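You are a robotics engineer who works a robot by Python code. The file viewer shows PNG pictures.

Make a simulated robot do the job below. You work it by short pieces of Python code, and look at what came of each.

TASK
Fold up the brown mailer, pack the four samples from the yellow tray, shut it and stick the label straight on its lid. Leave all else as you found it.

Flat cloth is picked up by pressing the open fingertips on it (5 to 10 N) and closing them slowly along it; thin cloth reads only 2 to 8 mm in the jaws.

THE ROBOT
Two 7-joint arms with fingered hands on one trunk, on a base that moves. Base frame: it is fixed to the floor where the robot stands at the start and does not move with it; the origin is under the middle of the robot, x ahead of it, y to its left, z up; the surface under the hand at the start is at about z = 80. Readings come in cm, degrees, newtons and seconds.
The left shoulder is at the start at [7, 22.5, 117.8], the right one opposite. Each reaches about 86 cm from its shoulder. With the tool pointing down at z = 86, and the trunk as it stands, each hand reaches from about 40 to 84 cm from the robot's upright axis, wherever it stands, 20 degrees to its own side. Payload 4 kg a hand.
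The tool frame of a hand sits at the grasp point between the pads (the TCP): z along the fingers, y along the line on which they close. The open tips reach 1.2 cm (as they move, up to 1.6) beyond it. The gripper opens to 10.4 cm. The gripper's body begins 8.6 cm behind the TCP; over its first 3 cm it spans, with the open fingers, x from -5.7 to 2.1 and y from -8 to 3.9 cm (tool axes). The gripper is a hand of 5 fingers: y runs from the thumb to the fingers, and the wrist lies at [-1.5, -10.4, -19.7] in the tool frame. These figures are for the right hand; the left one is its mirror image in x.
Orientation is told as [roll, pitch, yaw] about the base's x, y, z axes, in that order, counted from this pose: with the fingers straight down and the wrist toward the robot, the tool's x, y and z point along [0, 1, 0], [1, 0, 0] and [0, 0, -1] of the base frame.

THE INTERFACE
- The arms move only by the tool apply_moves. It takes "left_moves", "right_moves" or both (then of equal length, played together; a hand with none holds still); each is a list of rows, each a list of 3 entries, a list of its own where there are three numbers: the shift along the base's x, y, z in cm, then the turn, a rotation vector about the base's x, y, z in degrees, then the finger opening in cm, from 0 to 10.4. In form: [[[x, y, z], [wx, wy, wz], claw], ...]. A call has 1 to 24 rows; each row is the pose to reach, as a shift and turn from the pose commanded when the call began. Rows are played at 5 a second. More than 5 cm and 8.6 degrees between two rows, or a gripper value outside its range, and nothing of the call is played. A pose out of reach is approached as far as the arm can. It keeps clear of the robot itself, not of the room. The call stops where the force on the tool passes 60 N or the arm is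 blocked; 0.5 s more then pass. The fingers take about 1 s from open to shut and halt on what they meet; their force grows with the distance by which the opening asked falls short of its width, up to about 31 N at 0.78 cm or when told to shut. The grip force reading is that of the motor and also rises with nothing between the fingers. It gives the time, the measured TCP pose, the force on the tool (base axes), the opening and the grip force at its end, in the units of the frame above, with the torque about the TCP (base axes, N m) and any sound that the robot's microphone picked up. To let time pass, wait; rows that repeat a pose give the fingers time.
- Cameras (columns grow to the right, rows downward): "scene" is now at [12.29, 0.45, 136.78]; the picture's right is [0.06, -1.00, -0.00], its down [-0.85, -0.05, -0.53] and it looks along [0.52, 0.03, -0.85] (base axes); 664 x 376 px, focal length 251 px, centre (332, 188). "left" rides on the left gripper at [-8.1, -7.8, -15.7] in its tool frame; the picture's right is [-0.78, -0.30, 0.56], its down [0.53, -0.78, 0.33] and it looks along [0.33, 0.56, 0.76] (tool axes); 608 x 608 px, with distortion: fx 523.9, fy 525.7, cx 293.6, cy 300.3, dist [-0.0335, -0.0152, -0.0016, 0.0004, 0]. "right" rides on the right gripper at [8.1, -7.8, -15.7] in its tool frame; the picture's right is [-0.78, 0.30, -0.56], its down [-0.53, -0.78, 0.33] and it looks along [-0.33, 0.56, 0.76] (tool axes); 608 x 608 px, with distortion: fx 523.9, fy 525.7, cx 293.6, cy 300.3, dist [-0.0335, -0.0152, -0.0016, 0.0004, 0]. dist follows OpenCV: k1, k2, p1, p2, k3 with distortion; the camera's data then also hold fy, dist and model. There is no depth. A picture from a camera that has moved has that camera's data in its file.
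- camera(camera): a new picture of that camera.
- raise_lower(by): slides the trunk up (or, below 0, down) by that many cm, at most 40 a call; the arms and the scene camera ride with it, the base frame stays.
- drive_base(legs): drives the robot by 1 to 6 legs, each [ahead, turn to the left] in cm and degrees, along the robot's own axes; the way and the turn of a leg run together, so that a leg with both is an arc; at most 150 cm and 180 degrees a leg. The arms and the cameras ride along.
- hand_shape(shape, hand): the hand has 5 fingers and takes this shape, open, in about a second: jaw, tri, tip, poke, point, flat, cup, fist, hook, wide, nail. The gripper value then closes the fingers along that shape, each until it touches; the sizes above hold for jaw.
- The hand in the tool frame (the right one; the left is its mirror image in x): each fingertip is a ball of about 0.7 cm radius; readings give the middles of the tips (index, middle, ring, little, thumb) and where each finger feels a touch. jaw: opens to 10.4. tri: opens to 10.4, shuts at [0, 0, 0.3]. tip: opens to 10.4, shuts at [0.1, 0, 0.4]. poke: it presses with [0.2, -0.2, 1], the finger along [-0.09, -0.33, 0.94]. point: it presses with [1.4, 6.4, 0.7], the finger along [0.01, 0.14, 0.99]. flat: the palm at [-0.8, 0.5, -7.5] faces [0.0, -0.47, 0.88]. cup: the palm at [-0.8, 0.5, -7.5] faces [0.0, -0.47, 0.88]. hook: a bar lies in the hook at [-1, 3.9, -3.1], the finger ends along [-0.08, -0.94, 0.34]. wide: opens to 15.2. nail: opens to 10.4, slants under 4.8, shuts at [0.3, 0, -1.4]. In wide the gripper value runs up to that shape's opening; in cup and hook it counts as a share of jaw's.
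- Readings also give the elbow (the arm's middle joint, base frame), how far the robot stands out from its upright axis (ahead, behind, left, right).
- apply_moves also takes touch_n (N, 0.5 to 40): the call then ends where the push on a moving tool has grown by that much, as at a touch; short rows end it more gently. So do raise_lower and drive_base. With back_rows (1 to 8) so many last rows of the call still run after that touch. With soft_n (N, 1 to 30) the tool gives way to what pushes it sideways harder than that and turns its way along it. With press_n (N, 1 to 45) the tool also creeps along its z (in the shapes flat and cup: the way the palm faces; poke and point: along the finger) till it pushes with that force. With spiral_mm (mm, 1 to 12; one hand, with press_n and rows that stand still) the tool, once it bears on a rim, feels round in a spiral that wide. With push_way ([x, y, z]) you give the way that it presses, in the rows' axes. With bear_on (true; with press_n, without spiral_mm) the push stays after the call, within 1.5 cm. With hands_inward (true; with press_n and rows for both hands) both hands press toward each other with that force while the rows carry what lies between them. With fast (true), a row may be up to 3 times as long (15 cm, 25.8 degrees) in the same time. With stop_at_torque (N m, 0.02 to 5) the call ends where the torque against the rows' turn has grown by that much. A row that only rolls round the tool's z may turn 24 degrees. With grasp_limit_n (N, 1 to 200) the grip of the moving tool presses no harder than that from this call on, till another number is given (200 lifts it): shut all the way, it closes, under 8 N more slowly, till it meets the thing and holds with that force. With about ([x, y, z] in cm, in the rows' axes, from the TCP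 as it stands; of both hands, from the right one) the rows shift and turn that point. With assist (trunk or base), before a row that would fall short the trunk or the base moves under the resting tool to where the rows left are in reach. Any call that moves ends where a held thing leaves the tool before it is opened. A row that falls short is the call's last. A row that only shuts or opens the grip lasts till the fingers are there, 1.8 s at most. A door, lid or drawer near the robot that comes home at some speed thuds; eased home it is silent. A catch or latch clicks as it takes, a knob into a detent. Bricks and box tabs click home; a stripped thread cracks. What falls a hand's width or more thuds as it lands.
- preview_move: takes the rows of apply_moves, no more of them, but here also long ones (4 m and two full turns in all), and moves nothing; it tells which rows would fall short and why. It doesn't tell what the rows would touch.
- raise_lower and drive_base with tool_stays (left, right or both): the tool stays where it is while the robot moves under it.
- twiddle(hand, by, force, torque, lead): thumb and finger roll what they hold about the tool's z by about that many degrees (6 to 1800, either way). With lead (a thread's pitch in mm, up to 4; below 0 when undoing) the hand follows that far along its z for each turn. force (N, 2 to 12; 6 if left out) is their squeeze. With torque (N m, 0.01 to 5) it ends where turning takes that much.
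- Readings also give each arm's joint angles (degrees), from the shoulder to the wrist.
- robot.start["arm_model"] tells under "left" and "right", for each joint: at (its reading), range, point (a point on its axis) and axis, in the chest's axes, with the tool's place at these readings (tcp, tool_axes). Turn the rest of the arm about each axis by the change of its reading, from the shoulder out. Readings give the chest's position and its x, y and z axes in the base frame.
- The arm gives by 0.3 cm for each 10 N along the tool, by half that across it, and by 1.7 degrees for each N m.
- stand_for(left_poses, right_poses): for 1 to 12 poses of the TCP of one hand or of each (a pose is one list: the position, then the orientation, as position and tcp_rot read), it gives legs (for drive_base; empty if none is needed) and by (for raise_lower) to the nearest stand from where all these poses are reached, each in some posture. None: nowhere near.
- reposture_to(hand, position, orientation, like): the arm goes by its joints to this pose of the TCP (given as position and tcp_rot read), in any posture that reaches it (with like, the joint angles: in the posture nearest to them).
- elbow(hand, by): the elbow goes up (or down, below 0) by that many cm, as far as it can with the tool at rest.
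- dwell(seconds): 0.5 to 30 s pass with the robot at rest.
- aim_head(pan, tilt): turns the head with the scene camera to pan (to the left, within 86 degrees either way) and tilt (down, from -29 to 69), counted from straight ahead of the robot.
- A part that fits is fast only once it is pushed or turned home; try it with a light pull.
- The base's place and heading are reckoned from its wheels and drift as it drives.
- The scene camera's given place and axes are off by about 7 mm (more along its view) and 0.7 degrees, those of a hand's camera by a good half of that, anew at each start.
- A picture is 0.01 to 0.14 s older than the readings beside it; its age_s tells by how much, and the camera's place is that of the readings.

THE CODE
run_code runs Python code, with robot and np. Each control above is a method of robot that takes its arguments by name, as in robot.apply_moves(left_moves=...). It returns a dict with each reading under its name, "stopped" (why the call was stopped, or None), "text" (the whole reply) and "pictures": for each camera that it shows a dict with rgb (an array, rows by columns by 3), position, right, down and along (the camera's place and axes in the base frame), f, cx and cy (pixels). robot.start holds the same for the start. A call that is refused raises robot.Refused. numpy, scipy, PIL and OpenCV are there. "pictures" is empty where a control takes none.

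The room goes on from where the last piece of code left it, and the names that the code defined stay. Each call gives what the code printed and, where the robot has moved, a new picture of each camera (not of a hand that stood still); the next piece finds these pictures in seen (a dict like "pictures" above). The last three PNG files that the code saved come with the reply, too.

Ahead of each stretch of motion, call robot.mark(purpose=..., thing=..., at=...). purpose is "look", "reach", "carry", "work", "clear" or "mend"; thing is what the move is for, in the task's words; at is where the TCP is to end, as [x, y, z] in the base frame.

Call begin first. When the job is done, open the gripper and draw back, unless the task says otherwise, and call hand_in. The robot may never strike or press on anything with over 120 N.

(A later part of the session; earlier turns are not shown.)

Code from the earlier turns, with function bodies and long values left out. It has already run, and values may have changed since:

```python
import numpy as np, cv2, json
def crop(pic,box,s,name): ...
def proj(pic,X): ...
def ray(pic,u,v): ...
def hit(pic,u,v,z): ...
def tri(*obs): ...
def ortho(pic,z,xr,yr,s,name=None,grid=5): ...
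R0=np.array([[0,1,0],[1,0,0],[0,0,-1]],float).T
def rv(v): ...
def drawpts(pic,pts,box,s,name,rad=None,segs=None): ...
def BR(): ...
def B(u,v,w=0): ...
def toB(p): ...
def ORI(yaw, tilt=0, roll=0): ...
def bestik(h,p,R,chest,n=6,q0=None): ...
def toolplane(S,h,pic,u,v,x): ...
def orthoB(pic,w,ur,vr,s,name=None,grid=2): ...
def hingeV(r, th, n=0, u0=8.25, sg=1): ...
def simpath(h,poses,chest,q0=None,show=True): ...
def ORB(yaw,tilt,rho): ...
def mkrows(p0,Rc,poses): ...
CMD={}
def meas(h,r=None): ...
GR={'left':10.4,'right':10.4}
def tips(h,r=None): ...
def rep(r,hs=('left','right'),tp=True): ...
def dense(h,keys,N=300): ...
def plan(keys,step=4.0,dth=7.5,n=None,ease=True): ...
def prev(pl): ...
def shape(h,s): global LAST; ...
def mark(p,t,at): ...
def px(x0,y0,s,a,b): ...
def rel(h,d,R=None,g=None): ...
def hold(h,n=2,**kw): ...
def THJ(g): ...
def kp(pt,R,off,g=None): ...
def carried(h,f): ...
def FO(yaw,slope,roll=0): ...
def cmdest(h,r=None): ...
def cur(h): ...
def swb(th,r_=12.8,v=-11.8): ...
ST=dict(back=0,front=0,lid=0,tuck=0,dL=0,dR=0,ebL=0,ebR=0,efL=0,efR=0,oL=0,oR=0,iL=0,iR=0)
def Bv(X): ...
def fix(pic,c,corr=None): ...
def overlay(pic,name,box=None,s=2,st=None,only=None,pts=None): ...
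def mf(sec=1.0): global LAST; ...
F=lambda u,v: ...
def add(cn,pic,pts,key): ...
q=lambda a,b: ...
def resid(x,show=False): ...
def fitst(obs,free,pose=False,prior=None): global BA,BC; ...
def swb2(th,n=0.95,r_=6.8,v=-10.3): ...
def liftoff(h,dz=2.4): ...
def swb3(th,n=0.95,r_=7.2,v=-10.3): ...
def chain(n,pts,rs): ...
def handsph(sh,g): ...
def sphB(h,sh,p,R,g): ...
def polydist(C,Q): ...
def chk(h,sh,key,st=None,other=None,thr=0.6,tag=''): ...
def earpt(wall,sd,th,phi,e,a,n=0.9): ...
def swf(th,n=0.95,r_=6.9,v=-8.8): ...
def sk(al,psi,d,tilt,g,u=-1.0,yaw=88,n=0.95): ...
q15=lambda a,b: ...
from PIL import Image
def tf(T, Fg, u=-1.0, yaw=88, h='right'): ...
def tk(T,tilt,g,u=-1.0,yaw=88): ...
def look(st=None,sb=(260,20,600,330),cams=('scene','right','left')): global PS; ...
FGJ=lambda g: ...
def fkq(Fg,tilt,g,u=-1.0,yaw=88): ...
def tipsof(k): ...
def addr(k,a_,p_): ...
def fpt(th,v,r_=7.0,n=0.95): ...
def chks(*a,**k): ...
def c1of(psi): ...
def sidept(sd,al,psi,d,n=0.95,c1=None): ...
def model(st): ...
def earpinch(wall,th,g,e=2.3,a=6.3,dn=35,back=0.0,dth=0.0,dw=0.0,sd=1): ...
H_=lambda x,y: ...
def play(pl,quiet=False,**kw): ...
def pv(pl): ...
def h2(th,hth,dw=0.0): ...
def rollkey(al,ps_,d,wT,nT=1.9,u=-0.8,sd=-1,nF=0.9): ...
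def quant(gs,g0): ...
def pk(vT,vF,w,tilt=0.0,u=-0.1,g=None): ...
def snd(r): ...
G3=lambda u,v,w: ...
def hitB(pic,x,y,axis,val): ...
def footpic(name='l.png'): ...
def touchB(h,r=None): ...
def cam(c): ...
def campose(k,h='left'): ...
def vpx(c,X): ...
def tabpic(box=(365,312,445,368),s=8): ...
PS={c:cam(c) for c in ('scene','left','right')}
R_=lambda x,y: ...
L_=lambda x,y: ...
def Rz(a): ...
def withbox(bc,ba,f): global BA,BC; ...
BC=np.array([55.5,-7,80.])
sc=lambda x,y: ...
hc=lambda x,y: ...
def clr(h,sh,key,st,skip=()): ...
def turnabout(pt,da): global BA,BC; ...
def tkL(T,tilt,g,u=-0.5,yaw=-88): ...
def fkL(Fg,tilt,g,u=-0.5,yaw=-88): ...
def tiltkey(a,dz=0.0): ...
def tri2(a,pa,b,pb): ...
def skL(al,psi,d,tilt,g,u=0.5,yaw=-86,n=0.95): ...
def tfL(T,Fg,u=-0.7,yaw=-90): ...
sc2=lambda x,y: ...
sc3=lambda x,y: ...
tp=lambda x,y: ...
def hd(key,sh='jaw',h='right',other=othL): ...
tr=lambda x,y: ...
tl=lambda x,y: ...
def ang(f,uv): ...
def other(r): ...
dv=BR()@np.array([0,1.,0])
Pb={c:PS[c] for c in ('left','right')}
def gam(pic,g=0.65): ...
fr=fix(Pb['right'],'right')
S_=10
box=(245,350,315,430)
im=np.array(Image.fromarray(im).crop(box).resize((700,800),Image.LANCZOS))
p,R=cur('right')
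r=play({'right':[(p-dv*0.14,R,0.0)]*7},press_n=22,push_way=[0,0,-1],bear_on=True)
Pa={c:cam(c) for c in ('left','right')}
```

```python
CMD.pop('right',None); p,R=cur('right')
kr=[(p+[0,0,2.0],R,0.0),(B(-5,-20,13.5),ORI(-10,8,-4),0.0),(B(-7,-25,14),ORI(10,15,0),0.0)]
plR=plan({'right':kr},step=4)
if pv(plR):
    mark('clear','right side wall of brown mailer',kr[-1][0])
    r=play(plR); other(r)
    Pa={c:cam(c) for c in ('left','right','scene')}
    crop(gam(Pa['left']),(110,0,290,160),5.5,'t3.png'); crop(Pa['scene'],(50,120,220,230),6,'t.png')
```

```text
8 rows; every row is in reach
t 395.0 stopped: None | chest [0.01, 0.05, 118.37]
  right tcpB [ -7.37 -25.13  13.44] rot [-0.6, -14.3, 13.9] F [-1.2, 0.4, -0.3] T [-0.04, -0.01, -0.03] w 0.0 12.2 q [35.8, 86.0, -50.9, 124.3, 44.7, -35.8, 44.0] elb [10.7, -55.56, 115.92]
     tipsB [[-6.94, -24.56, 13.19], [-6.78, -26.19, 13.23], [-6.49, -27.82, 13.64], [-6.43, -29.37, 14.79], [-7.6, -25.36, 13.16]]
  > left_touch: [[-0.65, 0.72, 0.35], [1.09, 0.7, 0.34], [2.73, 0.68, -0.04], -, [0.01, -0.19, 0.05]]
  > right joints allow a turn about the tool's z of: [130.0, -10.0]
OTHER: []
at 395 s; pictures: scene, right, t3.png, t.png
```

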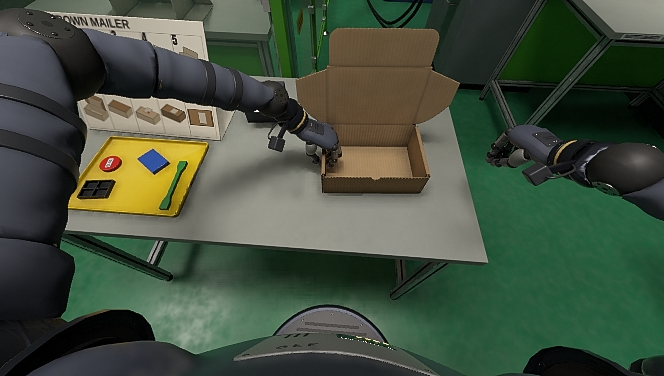

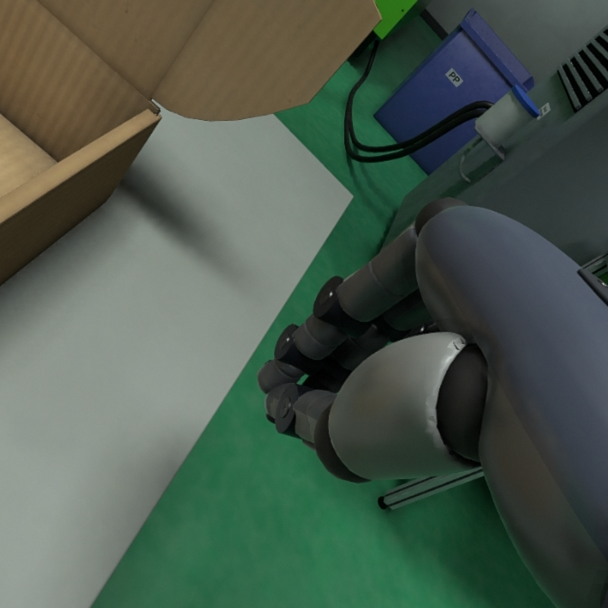

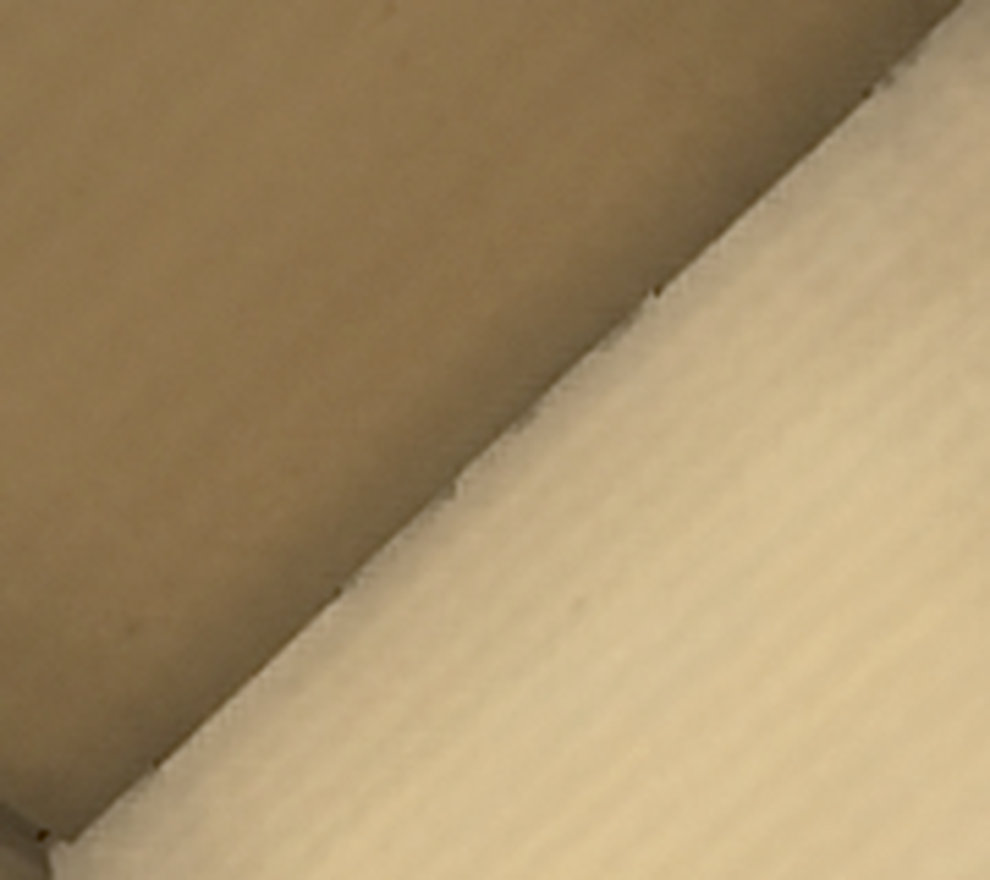

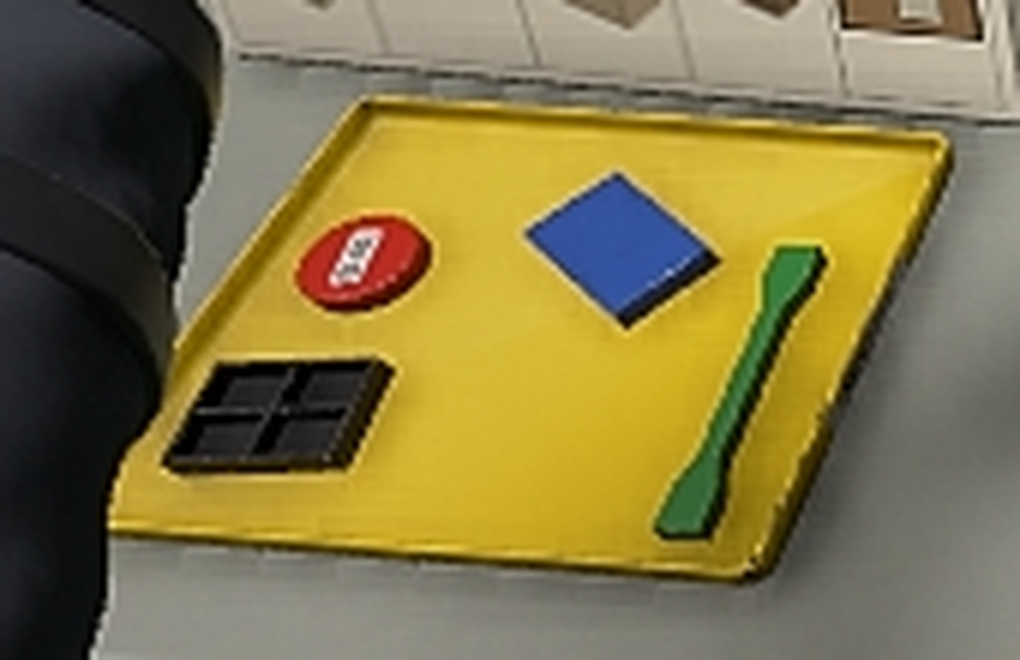

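```python
fs=fix(Pa['scene'],'scene')
_=ortho(fs,81.2,(32,66),(36,78),24,'o.png',2)
tz=lambda x,y:(50+x/6-.5,120+y/6-.5)
for n,pts in dict(blue=[(617,171),(719,258),(620,317),(525,234)],blueB=[(627,331),(722,268)],black=[(218,362),(384,357),(338,452),(163,460)],blackB=[(351,468),(398,372)],green=[(778,247),(821,246),(655,528),(701,531)],greenB=[(710,538),(828,258)],red=[(365,214),(363,300),(296,265),(425,245)]).items():
    print(n,[np.ravel(hit(fs,*tz(*p_),81.2 if n[-1]!='B' else 80.3)).round(1).tolist() for p_ in pts])
```

```text
blue [[56.7, 55.4, 81.2], [52.0, 48.3, 81.2], [48.4, 51.4, 81.2], [52.6, 57.9, 81.2]]
blueB [[48.2, 51.5, 80.3], [52.1, 48.7, 80.3]]
black [[44.6, 67.9, 81.2], [45.4, 60.8, 81.2], [40.6, 60.2, 81.2], [39.6, 67.3, 81.2]]
blackB [[40.3, 60.1, 80.3], [45.2, 60.7, 80.3]]
green [[52.8, 45.9, 81.2], [53.1, 43.9, 81.2], [38.1, 45.1, 81.2], [38.1, 43.2, 81.2]]
greenB [[38.2, 43.4, 80.3], [53.0, 44.0, 80.3]]
red [[53.2, 66.0, 81.2], [48.4, 63.4, 81.2], [50.1, 67.5, 81.2], [51.6, 62.2, 81.2]]
at 395 s; pictures: o.png
```

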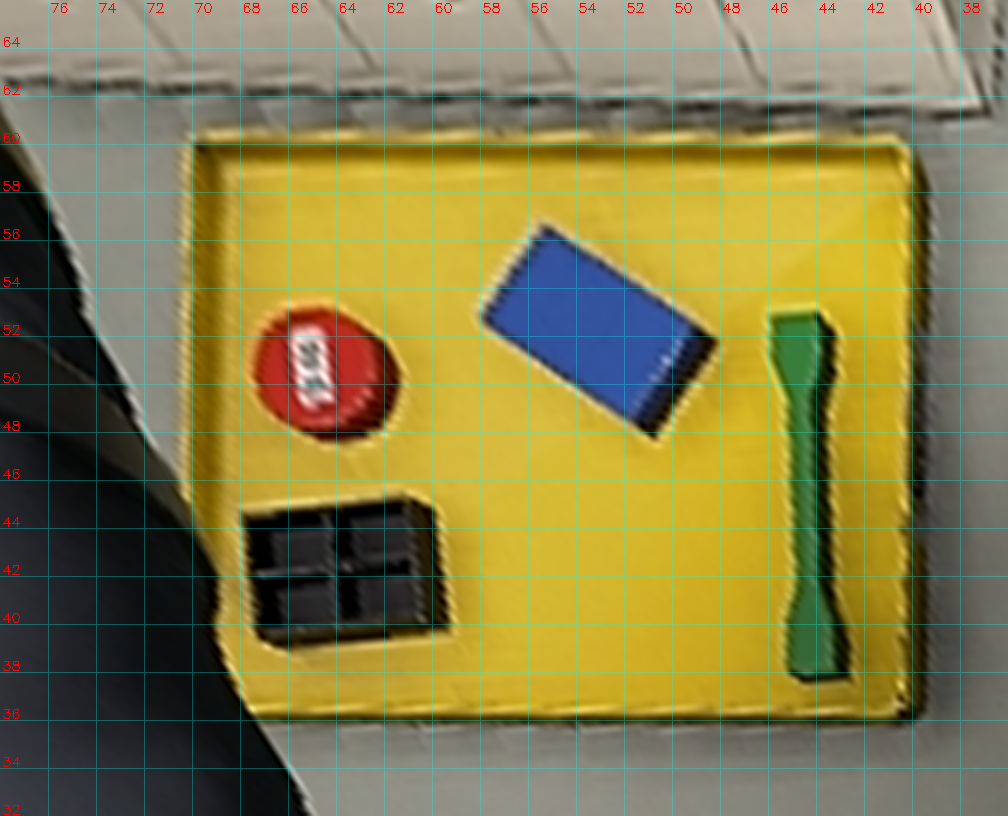

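```python
def OB(yaw,tilt=0,roll=0): return rv([0,0,yaw])@rv([roll,0,0])@rv([0,-tilt,0])@R0
A=lambda *x: np.array(x,float)
CMD.pop('left',None); p,R=cur('left'); print(toB(p),toB(meas('left')[0]))
pm=np.array(meas('left')[0])
GRs=dict(GR); GR['left']=2.6
pPlate=A(52.5,53.7,81.3); RPl=OB(-34)
kl=[(pm+[0,0,3],R,2.6),(pm+[0,0,8.4],R,2.6),(A(52.5,20,93.5),OB(-70,3),4.5),(A(52,44,91),OB(-42,2),7.4),(pPlate+[0,0,5.5],RPl,7.4)]
plL=plan({'left':kl},step=4.5); GR.update(GRs)
print(len(plL['left'])); pv(plL)
```

```text
[-0.40989972 13.03159739  2.56603565] [-0.41520614 13.01707052  2.74      ]
15
15 rows; every row is in reach
at 395 s; pictures: scene
```

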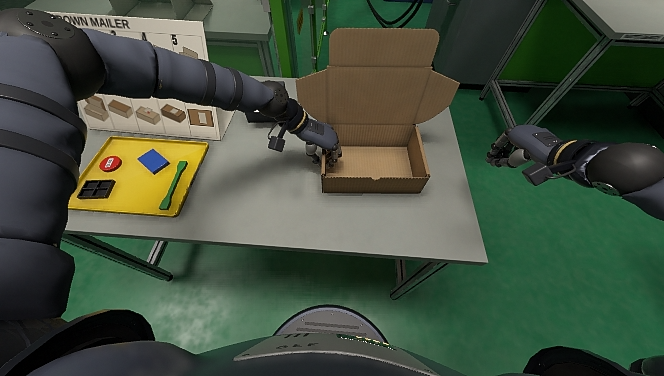

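```python
mark('reach','blue sample plate',pPlate)
plL={'left':[(p,R,2.6)]+plL['left']}
r=play(plL); other(r)
PT={c:cam(c) for c in ('left','scene')}
fl=fix(PT['left'],'left'); _=ortho(fl,81.1,(40,62),(38,66),32,'o.png',1); crop(PT['scene'],(290,110,450,210),6,'t.png')
```

```text
t 400.6 stopped: None | chest [0.08, -0.02, 118.68]
  left tcpB [ 0.88 61.29  6.86] rot [-0.1, 0.3, -33.6] F [0.2, -0.3, 0.4] T [0.0, 0.01, -0.01] w 7.26 0.1 q [94.8, 76.5, -119.8, 69.7, -43.9, 44.4, 116.1] elb [16.35, 54.15, 118.77]
     tipsB [[4.05, 58.13, 6.42], [5.02, 59.47, 6.41], [6.03, 60.73, 6.88], [7.16, 61.91, 8.25], [-2.65, 64.01, 6.57]]
  > left joints allow a turn about the tool's z of: [60.0, -20.0]
OTHER: []
at 401 s; pictures: scene, left, o.png, t.png
```

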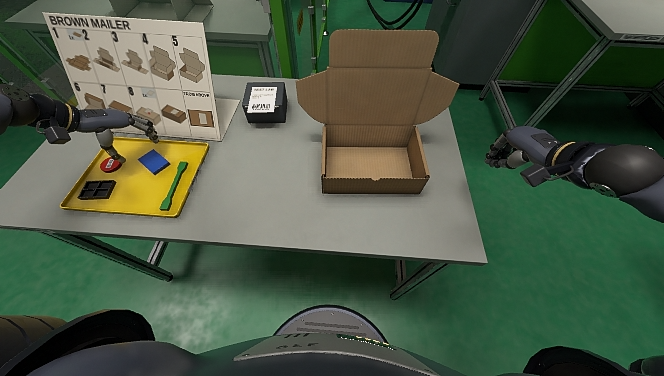

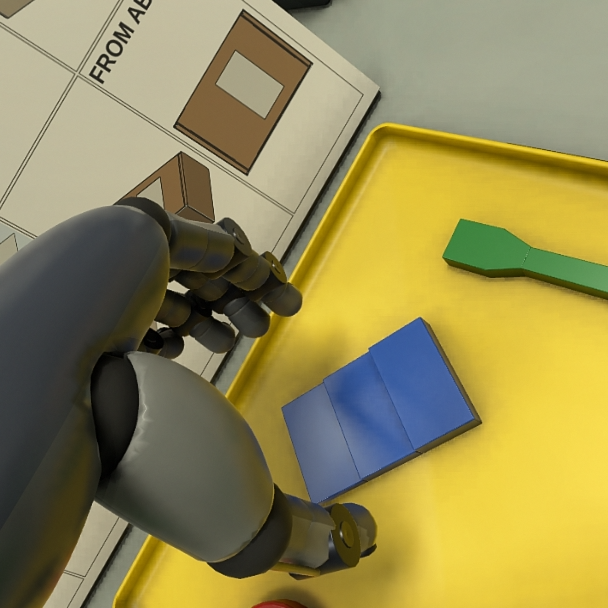

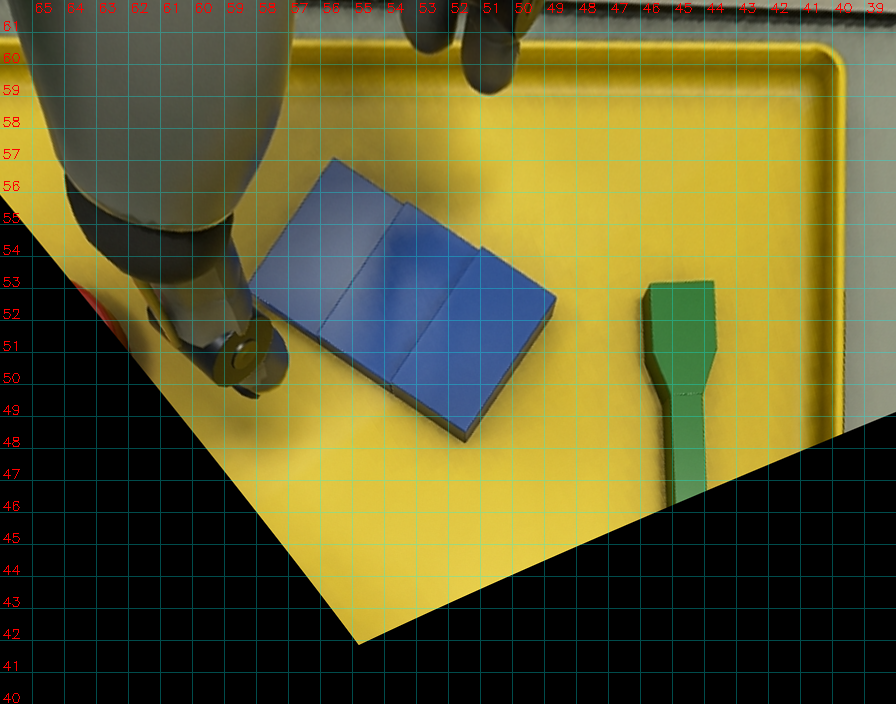

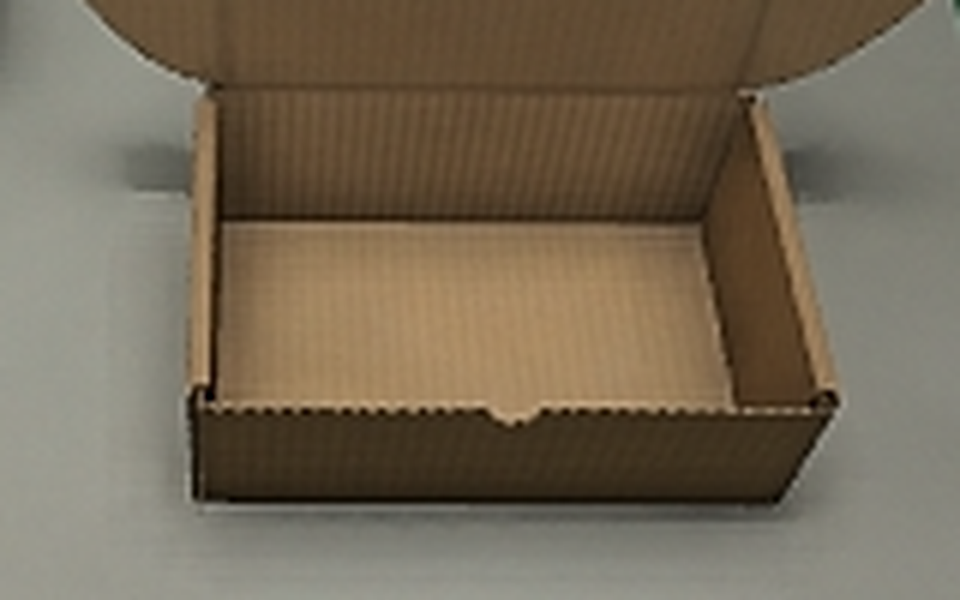

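```python
crop(PT['left'],(270,200,608,520),3,'t.png')
print(fl['position'])
```

```text
[ 41.70177763  51.49771487 102.48129787]
at 401 s; pictures: t.png
```

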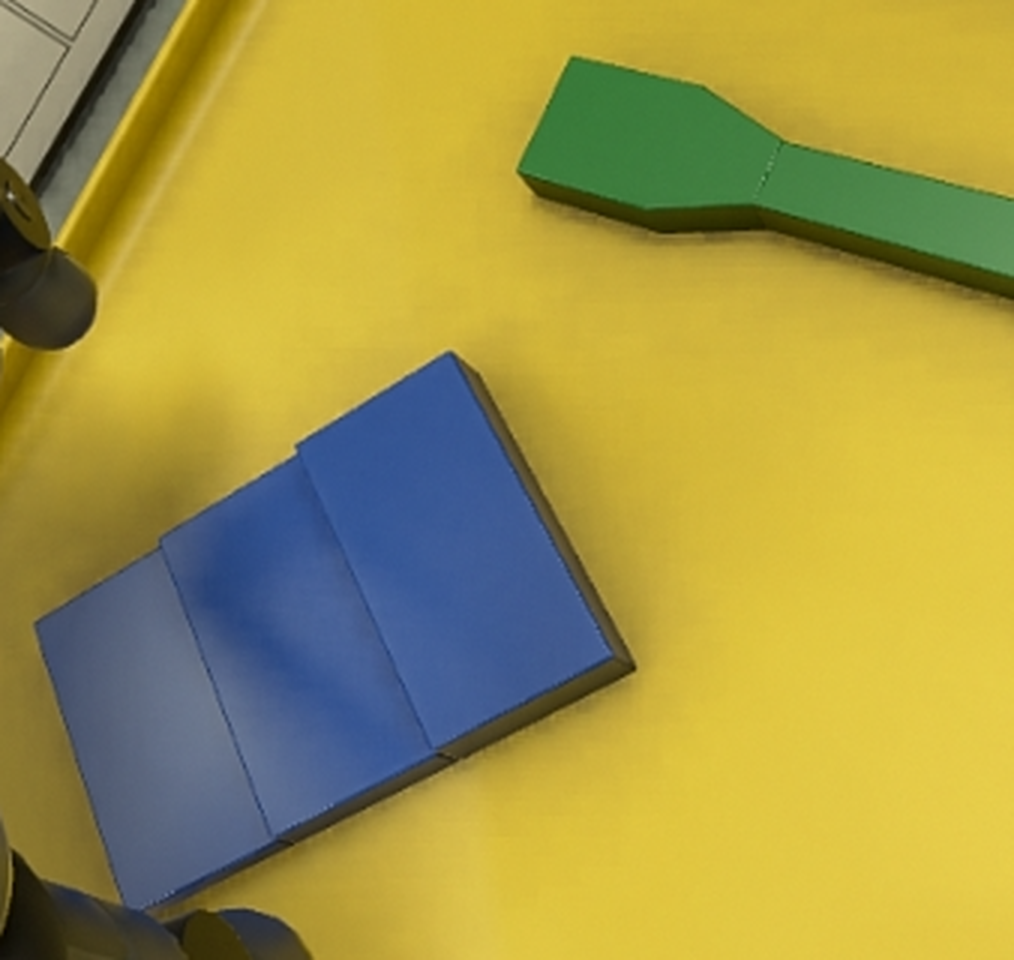

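```python
tz=lambda x,y:(270+x/3-.5,200+y/3-.5)
def height(f,top,bot,z0):
    Xb=hit(f,*bot,z0); d=ray(f,*top); o=f['position']; t=((Xb-o)[:2]@d[:2])/(d[:2]@d[:2]); return Xb.round(2),round((o+t*d)[2]-z0,2)
for n,(a,b) in dict(thick=((616,655),(636,667)),thick2=((451,351),(477,372)),step1=((433,748),(456,759)),step2=((274,836),(291,845)),bar=((518,172),(536,192)),bar2=((758,205),(765,229))).items():
    print(n,height(fl,tz(*a),tz(*b),80.3))
C=[hit(fl,*tz(616,655),81.2),hit(fl,*tz(451,351),81.2),hit(fl,*tz(35,626),80.75),hit(fl,*tz(125,915),80.75)]
print(np.round(C,2),np.mean(C,0)); d=(C[2]-C[1]+C[3]-C[0]); print(np.degrees(np.arctan2(d[1],d[0])),np.linalg.norm(C[0]-C[1]),np.linalg.norm(C[2]-C[1]))
fs=fix(PT['scene'],'scene'); X,e=tri((fl,*tz(451,351)),(fs,*(50+719/6-.5,120+258/6-.5))); print(X,e)
```

```text
thick (array([48.43, 51.46, 80.3 ]), np.float64(0.98))
thick2 (array([52.57, 48.65, 80.3 ]), np.float64(1.07))
step1 (array([50.04, 53.82, 80.3 ]), np.float64(0.91))
step2 (array([51.63, 56.21, 80.3 ]), np.float64(0.58))
bar (array([53.11, 45.69, 80.3 ]), np.float64(0.81))
bar2 (array([49.65, 45.1 , 80.3 ]), np.float64(0.81))
[[48.46 51.44 81.2 ]
 [52.66 48.63 81.2 ]
 [57.31 55.68 80.75]
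 [53.25 58.48 80.75]] [52.91823794 53.5589462  80.975     ]
56.1835868617355 5.055235521231353 8.451976121403066
[52.48971607 48.66575872 81.10626484] [np.float64(0.19766307976484965), np.float64(0.197663079764844)]
at 401 s; pictures: none, as the robot has not moved
```

```python
pG=A(52.35,52.8,81.35); RPl=OB(-33.8)
CMD.pop('left',None)
mark('reach','blue sample plate',pG)
r=play(plan({'left':[(pG+[0,0,3],RPl,7.0),(pG+[0,0,0.7],RPl,7.0)]},step=3),quiet=True)
r=play({'left':[(pG+[0,0,z],RPl,7.0) for z in (0.4,0.1,-0.15,-0.4)]},touch_n=2.0); print(r['left_position'],r['left_ft_force'],tips('left').round(2))
```

```text
t 402.8 stopped: stopped in row 4 (left hand): the force on the tool changed by as much as was asked; the commanded pose now lies on the row's line, as far along as the tool got | chest [0.07, -0.03, 118.68]
  left tcpB [ 1.02 60.35  1.62] rot [-0.1, -0.4, -34.0] F [0.8, 0.0, 1.1] T [0.0, -0.04, 0.02] w 6.94 0.2 q [84.2, 72.7, -117.4, 66.0, -34.8, 38.8, 107.4] elb [18.82, 53.71, 116.74]
     tipsB [[3.87, 57.32, 1.26], [4.94, 58.64, 1.24], [6.07, 59.82, 1.67], [7.13, 61.03, 3.0], [-2.43, 63.0, 1.27]]
  > left_touch: [-, [0.74, 4.21, 1.19], -, -, -]
  > left joints allow a turn about the tool's z of: [50.0, -20.0]
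  > stopped in row 4 (left hand): the force on the tool changed by as much as was asked; the commanded pose now lies on the row's line, as far along as the tool got
[52.45, 52.77, 81.62] [0.8, 0.0, 1.1] [[55.49 49.92 81.26]
 [56.47 51.31 81.24]
 [57.52 52.57 81.67]
 [58.5  53.84 83.  ]
 [48.83 55.18 81.27]]
at 403 s; pictures: scene, left
```

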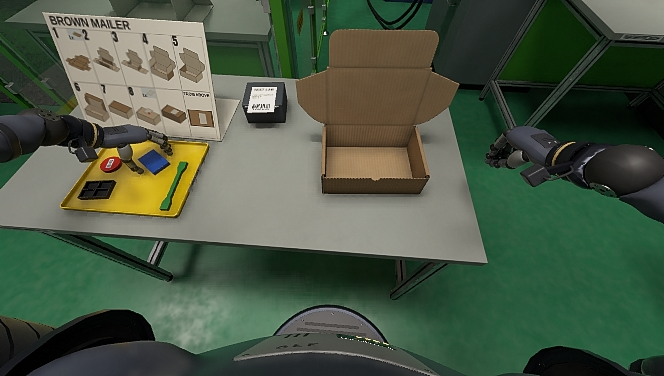

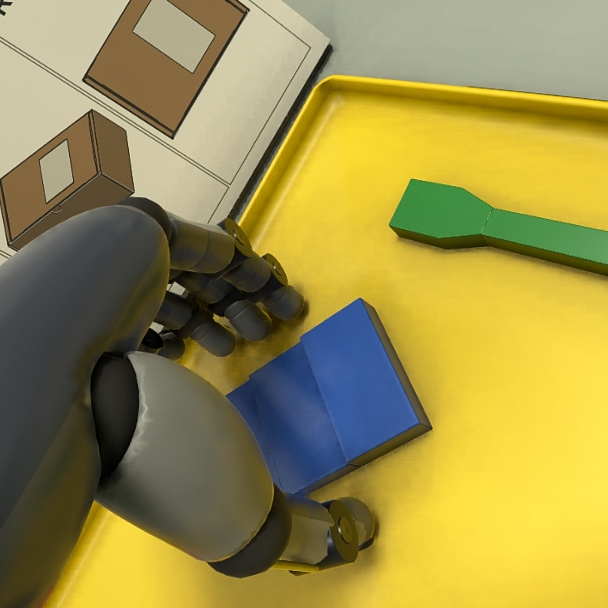

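```python
pm=np.array(meas('left')[0]); CMD.pop('left',None); p,R=cur('left'); print(p,pm)
pg=pm-RPl[:,0]*0.7; pg[2]=81.62
r=play({'left':[(pg,RPl,6.2),(pg,RPl,3.8)]},grasp_limit_n=14); print(touchB('left'))
mark('carry','blue sample plate',B(-2.3,-6,1.5))
r=play({'left':[(pg+[0,0,z],RPl,3.8) for z in (0.8,2.5,5)]})
```

```text
[52.45 52.77 81.62] [52.45 52.77 81.62]
t 404.0 stopped: None | chest [0.09, -0.03, 118.68]
  left tcpB [ 0.64 59.89  1.64] rot [0.0, 0.4, -34.0] F [0.0, 0.0, 0.8] T [-0.04, 0.0, 0.0] w 4.68 13.8 q [85.6, 73.3, -118.5, 68.4, -37.3, 37.8, 109.9] elb [18.16, 53.7, 117.09]
     tipsB [[2.8, 57.45, 1.21], [3.82, 58.84, 1.35], [4.78, 60.14, 1.59], [5.46, 61.41, 2.83], [-1.63, 61.58, 1.39]]
  > left_touch: [[-0.71, 2.83, 0.41], [1.11, 2.67, 0.45], [2.72, 2.57, 0.24], -, [-0.13, -2.38, 0.28]]
  > left joints allow a turn about the tool's z of: [50.0, -20.0]
[[2.44, 57.6, 1.21], [3.43, 59.13, 1.17], [4.34, 60.47, 1.38], None, [-1.32, 61.24, 1.38]]
t 405.0 stopped: None | chest [0.06, -0.04, 118.68]
  left tcpB [ 0.58 59.91  6.59] rot [0.0, 0.4, -34.0] F [0.6, -0.4, -0.7] T [-0.02, -0.02, -0.01] w 4.57 14.4 q [94.5, 77.2, -119.1, 73.1, -46.8, 42.6, 118.9] elb [16.0, 54.35, 118.51]
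     tipsB [[2.74, 57.47, 6.16], [3.79, 58.92, 6.21], [4.59, 60.21, 6.51], [5.4, 61.43, 7.78], [-1.6, 61.59, 6.23]]
  > left_touch: [[-0.63, 2.76, 0.37], [1.09, 2.69, 0.44], [2.73, 2.56, 0.52], -, [-0.15, -2.21, 0.35]]
  > left joints allow a turn about the tool's z of: [70.0, -20.0]
at 405 s; pictures: scene, left
```

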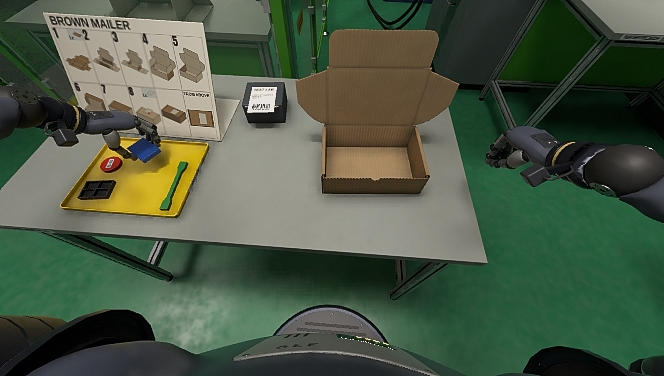

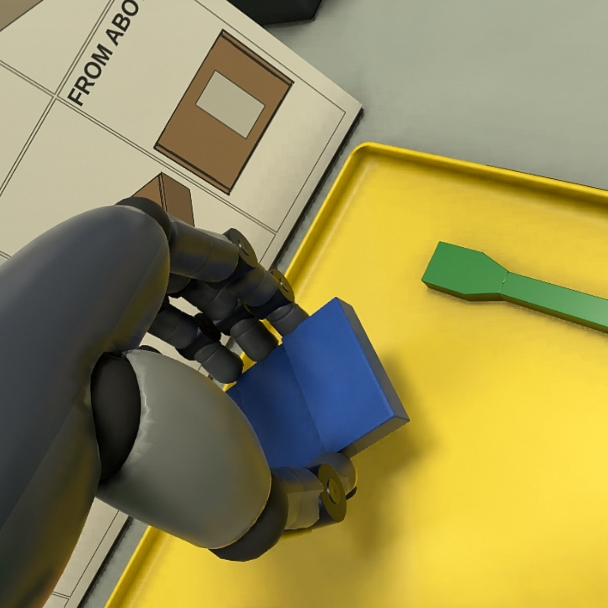

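```python
BC=BC+BR()@A(0,0.3,0)
RB=ORI(-90,0); pD=B(-3.9,-6.4,1.45)
kl=[(A(51.5,44,91.5),OB(-45,0),3.8),(A(51,15,93.5),OB(-75,0),3.8),(pD+BR()@A(0,3.5,11.3),RB,3.8),(pD+[0,0,8.5],RB,3.8),(pD+[0,0,0.9],RB,3.8)]
pl=plan({'left':kl},step=4.6); 
for k in pl['left'][-9:]: print(toB(k[0]).round(1),chks('left','jaw',(k[0],k[1],5),{},thr=1.0))
if pv(pl):
    mark('carry','blue sample plate',pD)
    r=play(pl)
    r=play({'left':[(pD+[0,0,z],RB,3.8) for z in (0.5,0.2,-0.05,-0.3)]},touch_n=2.0); print(r['left_position'],touchB('left'))
```

```text
[-3.1 18.5 13.5] 
[-3.3 14.  13.4] 
[-3.5  9.5 13.4] 
[-3.7  5.  13.2] 
[-3.8  0.5 13. ] 
[-3.9 -3.9 12.4] 
[-3.9 -6.4  9.1] 
[-3.9 -6.4  4.6] 
[-3.9 -6.4  2.3] 
18 rows; every row is in reach
t 409.2 stopped: None | chest [0.01, -0.1, 118.74]
  left tcpB [-3.96 -6.23  2.13] rot [-0.1, 0.5, -86.2] F [-0.3, -0.5, 0.1] T [-0.03, -0.02, -0.01] w 4.57 14.0 q [84.8, 1.9, -114.6, 68.8, -64.0, 32.0, 145.6] elb [39.63, 21.83, 115.11]
     tipsB [[-4.56, -9.43, 1.69], [-2.77, -9.38, 1.74], [-1.26, -9.18, 2.02], [0.2, -9.11, 3.31], [-3.96, -3.48, 1.77]]
  > left_touch: [[-0.6, 2.88, 0.37], [1.11, 2.66, 0.4], [2.66, 2.58, 0.54], -, [-0.12, -2.28, 0.29]]
  > left joints allow a turn about the tool's z of: [50.0, -10.0]
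t 410.7 stopped: stopped in row 4 (left hand): the force on the tool changed by as much as was asked; the commanded pose now lies on the row's line, as far along as the tool got | chest [-0.01, -0.11, 118.73]
  left tcpB [-3.87 -6.52  1.61] rot [0.0, 0.0, -86.4] F [0.1, 0.0, 0.4] T [0.04, -0.08, -0.06] w 4.52 13.1 q [83.8, 1.7, -114.5, 68.1, -64.1, 31.4, 144.9] elb [39.99, 21.26, 114.42]
     tipsB [[-4.49, -9.72, 1.2], [-2.7, -9.67, 1.25], [-1.15, -9.51, 1.58], [0.27, -9.4, 2.82], [-3.87, -3.77, 1.23]]
  > left_touch: [[-0.59, 2.66, 0.34], [1.17, 2.64, 0.49], [2.65, 2.58, 0.37], -, [-0.08, -2.31, 0.33]]
  > left joints allow a turn about the tool's z of: [50.0, -10.0]
  > stopped in row 4 (left hand): the force on the tool changed by as much as was asked; the commanded pose now lies on the row's line, as far along as the tool got
[51.86, -13.98, 81.61] [[-4.47, -9.18, 1.27], [-2.71, -9.16, 1.12], [-1.23, -9.1, 1.24], None, [-3.95, -4.21, 1.28]]
at 411 s; pictures: scene, left
```

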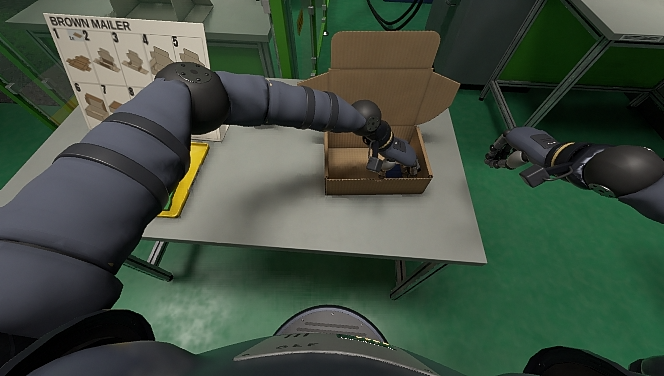

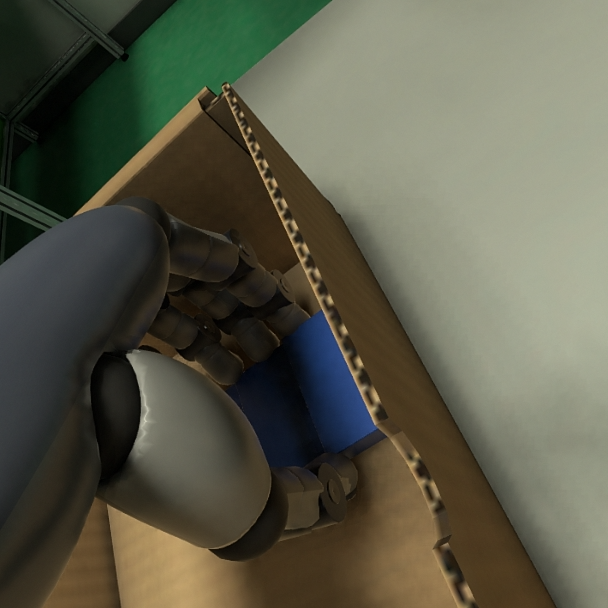

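```python
CMD.pop('left',None); p,R=cur('left'); pm=np.array(meas('left')[0])
pBk=A(42.7,64.3,81.65); RBk=OB(7)
GRs=dict(GR); GR['left']=5.7
kl=[(pm+BR()@A(0,0.3,3),R,5.7),(pm+BR()@A(0,1.5,9.8),R,5.7),(A(49.5,5,94),OB(-68,2),6.0),(A(46,40,92.5),OB(-25,2),6.5),(pBk+[0,-2,7.5],OB(4),7.0),(pBk+[0,0,5],RBk,7.0)]
plL=plan({'left':kl},step=4.7); GR.update(GRs); print(len(plL['left']))
gs=quant([k[2] for k in plL['left']],5.7); plL={'left':[(p+dv*0.15,R,5.7)]+[(k[0],k[1],g) for k,g in zip(plL['left'],gs)]}
pv(plL)
```

```text
21
22 rows; left hand would fall short: row 10, 11, 12, 13, 14, 15 (row 10: joint 3, 7 at its end (1 is at the shoulder); short by 1.0 cm and 2.0 degrees; another posture of the arm reaches the last pose; with assist the robot looks for a place from which the rows are in reach)
at 411 s; pictures: scene
```

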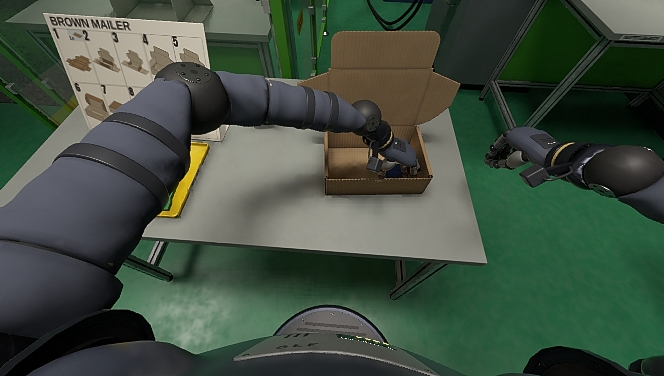

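```python
def tryL(kl,g0,first=None,step=4.7):
    GRs=dict(GR); GR['left']=g0; pl=plan({'left':kl},step=step); GR.update(GRs)
    gs=quant([k[2] for k in pl['left']],g0); rows=[(k[0],k[1],g) for k,g in zip(pl['left'],gs)]
    pl={'left':([first] if first else [])+rows}; return pl,pv(pl)
first=(p+dv*0.15,R,5.7)
for mid in ([(A(49.5,5,94),OB(-78,12),6.0),(A(46,40,92.5),OB(-40,20),6.5),(pBk+[0,-3,7.5],OB(0,8),7.0)],
            [(A(49.5,5,94),OB(-80,6),6.0),(A(46,40,92),OB(-45,10),6.5),(pBk+[0,-3,7],OB(-5,4),7.0)]):
    kl=[(pm+BR()@A(0,0.3,3),R,5.7),(pm+BR()@A(0,1.5,9.8),R,5.7)]+mid+[(pBk+[0,0,4.5],RBk,7.0)]
    plL,ok=tryL(kl,5.7,first)
    if ok: break
```

```text
23 rows; every row is in reach
at 411 s; pictures: scene
```

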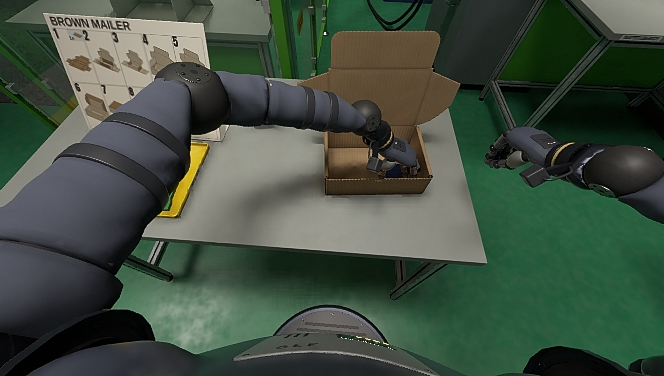

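```python
mark('clear','blue sample plate',kl[1][0])
r=play({'left':plL['left'][:1]},quiet=True)
mark('reach','black ribbed sample',pBk)
r=play({'left':plL['left'][1:]}); other(r)
PT={c:cam(c) for c in ('left','scene')}
fl=fix(PT['left'],'left'); _=ortho(fl,81.5,(34,58),(52,76),36,'o.png',1); crop(PT['scene'],(290,110,450,210),6,'t.png')
```

```text
t 416.4 stopped: None | chest [-0.04, -0.1, 118.78]
  left tcpB [-7.99 72.09  6.32] rot [0.0, -0.1, 6.9] F [0.9, -0.1, -0.2] T [0.01, 0.0, 0.01] w 7.0 0.0 q [71.9, 96.1, -97.9, 82.9, -74.7, 28.2, 165.3] elb [5.5, 55.47, 119.02]
     tipsB [[-3.7, 71.72, 5.94], [-3.83, 73.46, 5.95], [-3.98, 75.09, 6.36], [-4.18, 76.45, 7.56], [-12.17, 71.92, 6.01]]
  > left joints allow a turn about the tool's z of: [0.0, 0.0]
OTHER: []
at 416 s; pictures: scene, left, o.png, t.png
```

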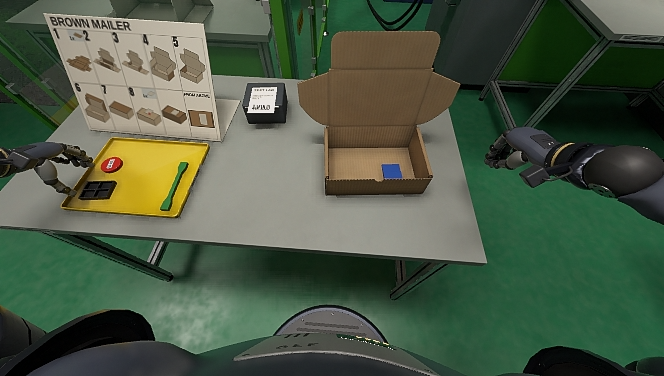

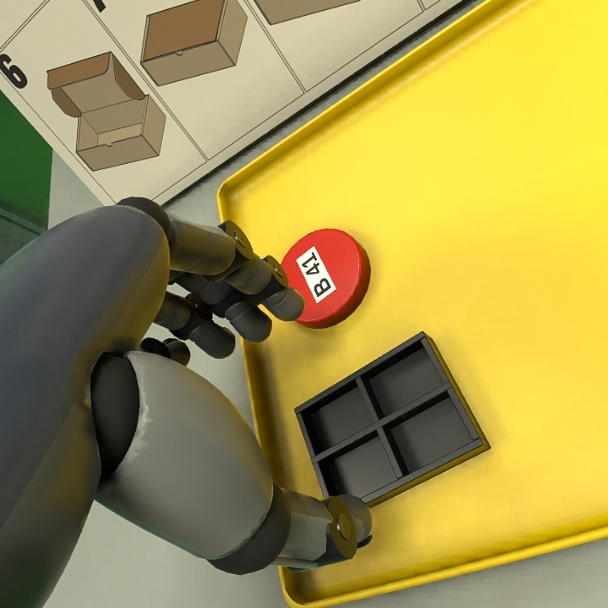

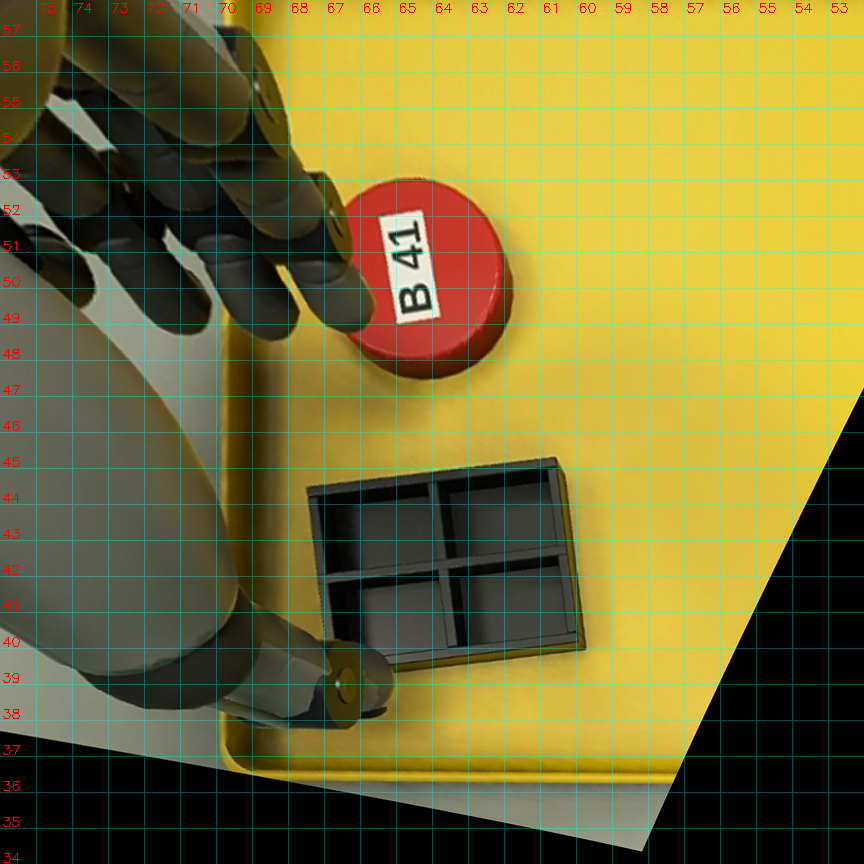

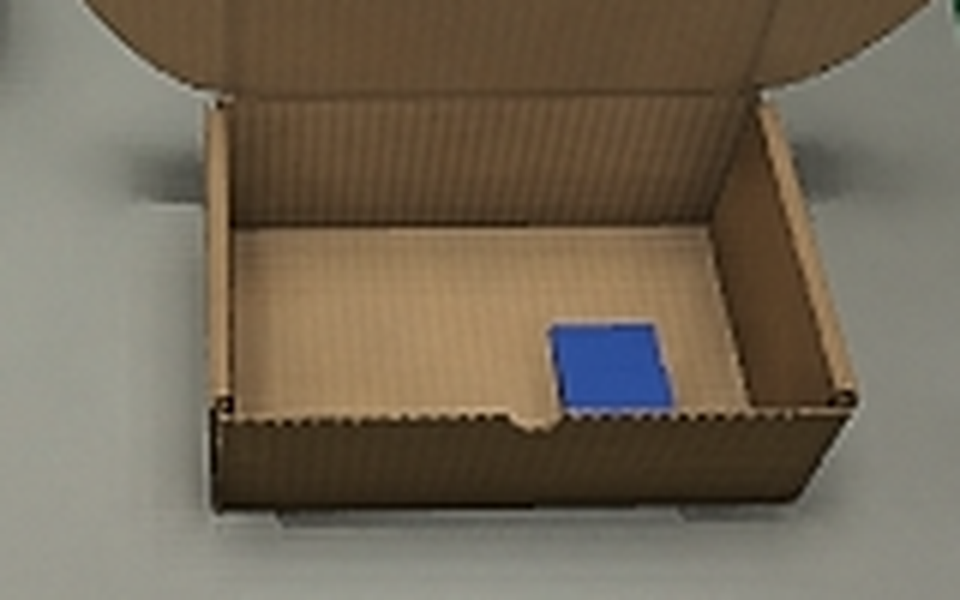

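```python
sq=lambda x,y:(290+x/6-.5,110+y/6-.5)
obs=[('scene',PT['scene'],G3(-8.35,12.85,0),sq(214,511)),('scene',PT['scene'],G3(-8.45,-12.8,0),sq(797,503)),('scene',PT['scene'],G3(8.25,11.9,0.25),sq(236,227)),('scene',PT['scene'],G3(8.25,-11.9,0.25),sq(710,222))]
fitst(obs,[],pose=True)
fs=fix(PT['scene'],'scene'); print('plate',hitB(fs,*sq(549,325),2,0.8),hitB(fs,*sq(653,324),2,0.8))
pG=A(42.4,63.6,81.75); RBk=OB(6.6)
pl=plan({'left':[(pG+[0,0,2.5],RBk,6.6),(pG,RBk,6.6)]},step=2.2); pl={'left':[(k[0],k[1],6.6) for k in pl['left']]}
if pv(pl):
    r=play(pl); 
    r=play({'left':[(pG,RBk,3.8)]},grasp_limit_n=14); print(touchB('left'))
```

```text
{} [55.44 -8.13 80.  ] 5.3 res 0.9 0.55
plate [ 1.28 -2.89  0.8 ] [ 1.27 -7.86  0.8 ]
4 rows; every row is in reach
t 417.5 stopped: None | chest [0.0, -0.08, 118.78]
  left tcpB [-6.58 72.7   1.78] rot [0.0, 0.0, 6.5] F [0.4, -0.5, 0.1] T [-0.02, -0.02, -0.03] w 6.7 0.1 q [68.2, 93.0, -102.3, 81.0, -68.7, 20.4, 160.6] elb [6.87, 55.71, 118.24]
     tipsB [[-2.57, 72.16, 1.37], [-2.63, 73.88, 1.39], [-2.56, 75.58, 1.76], [-2.79, 77.01, 2.94], [-10.63, 72.59, 1.5]]
  > left joints allow a turn about the tool's z of: [0.0, 0.0]
t 418.1 stopped: None | chest [0.01, -0.09, 118.78]
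  left tcpB [-6.26 72.65  1.82] rot [0.0, 0.0, 6.5] F [0.0, -0.3, -0.1] T [0.01, 0.02, -0.03] w 4.88 11.5 q [68.2, 92.6, -102.2, 80.5, -68.9, 20.5, 160.8] elb [7.1, 55.64, 118.12]
     tipsB [[-3.27, 72.06, 1.41], [-3.32, 73.83, 1.42], [-3.43, 75.53, 1.74], [-3.27, 76.91, 3.04], [-9.65, 72.57, 1.38]]
  > left_touch: [[-0.56, 2.33, 0.36], [1.14, 2.37, 0.37], [2.71, 2.29, 0.21], -, [-0.01, -2.86, 0.3]]
  > left joints allow a turn about the tool's z of: [0.0, 0.0]
[[-3.92, 72.14, 1.46], [-3.92, 73.84, 1.45], [-4.03, 75.4, 1.61], None, [-9.12, 72.58, 1.52]]
at 418 s; pictures: scene, left
```

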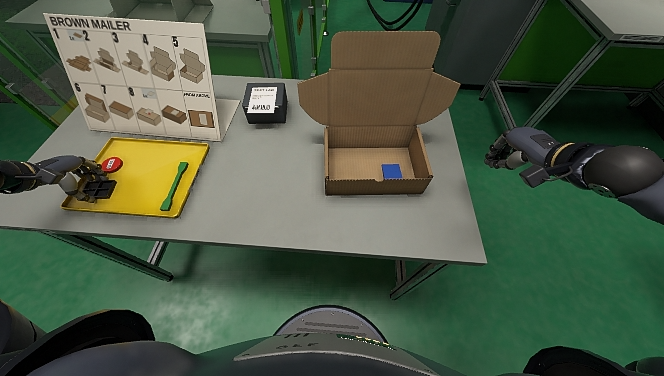

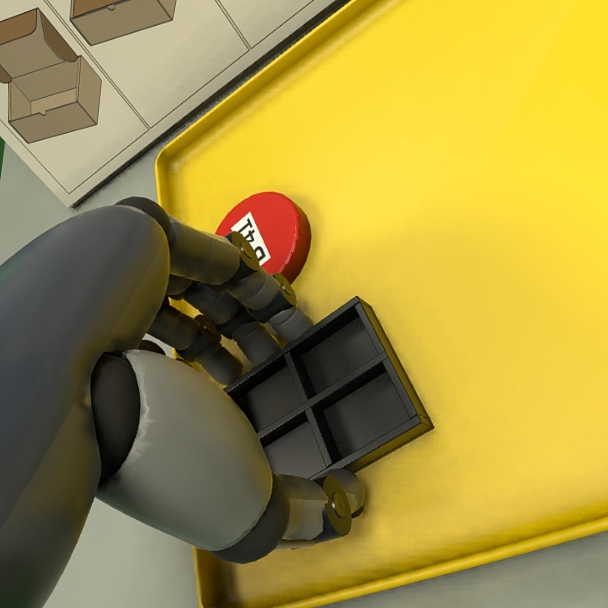

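```python
ST.update(back=86.5,front=87,ebL=90,efL=90,oL=90,iL=180)
RB=ORI(-88,0); pD=B(1.9,4.0,1.6)
print(chks('left','jaw',(pD,RB,6),{},thr=1.5)); print(chks('left','jaw',(pD+[0,0,10],RB,6),{},thr=1.5))
kl=[(pG+[0,0,3],RBk,3.8),(pG+[0.5,-4,8],OB(-3,8),3.8),(A(47,40,92.5),OB(-42,18),3.8),(A(52,12,93.5),OB(-76,8),3.8),(pD+BR()@A(-0.8,2.5,11),ORI(-87,2),3.8),(pD+BR()@A(-0.2,0,8),RB,3.8),(pD+[0,0,0.8],RB,3.8)]
pl=plan({'left':kl},step=4.5)
for k in pl['left'][-9:]: print(toB(k[0]).round(1),chks('left','jaw',(k[0],k[1],5),{},thr=1.2))
pv(pl)
```

```text
base/th 1.0; base/thtip 0.4; base/idx 0.9; base/idxtip 0.4; base/mid 0.9; base/midtip 0.3; base/ring 1.3; base/ringtip 0.7; back/lit 1.2; back/littip 1.5; lid/kn 1.1; lid/palm 1.4; lid/lit 1.1; TABLE/midtip 0.6

[-2.4 28.  13.4] 
[-2.  23.6 13.5] 
[-1.4 19.2 13.5] 
[-0.7 14.8 13.4] 
[ 0.2 10.5 13.1] 
[ 1.2  6.2 12.5] 
[1.7 4.  9. ] 
[1.9 4.  4.6] 
[1.9 4.  2.4] base/idxtip 1.2; base/midtip 1.1; lid/kn 1.1; lid/lit 1.1
21 rows; every row is in reach
at 418 s; pictures: scene
```

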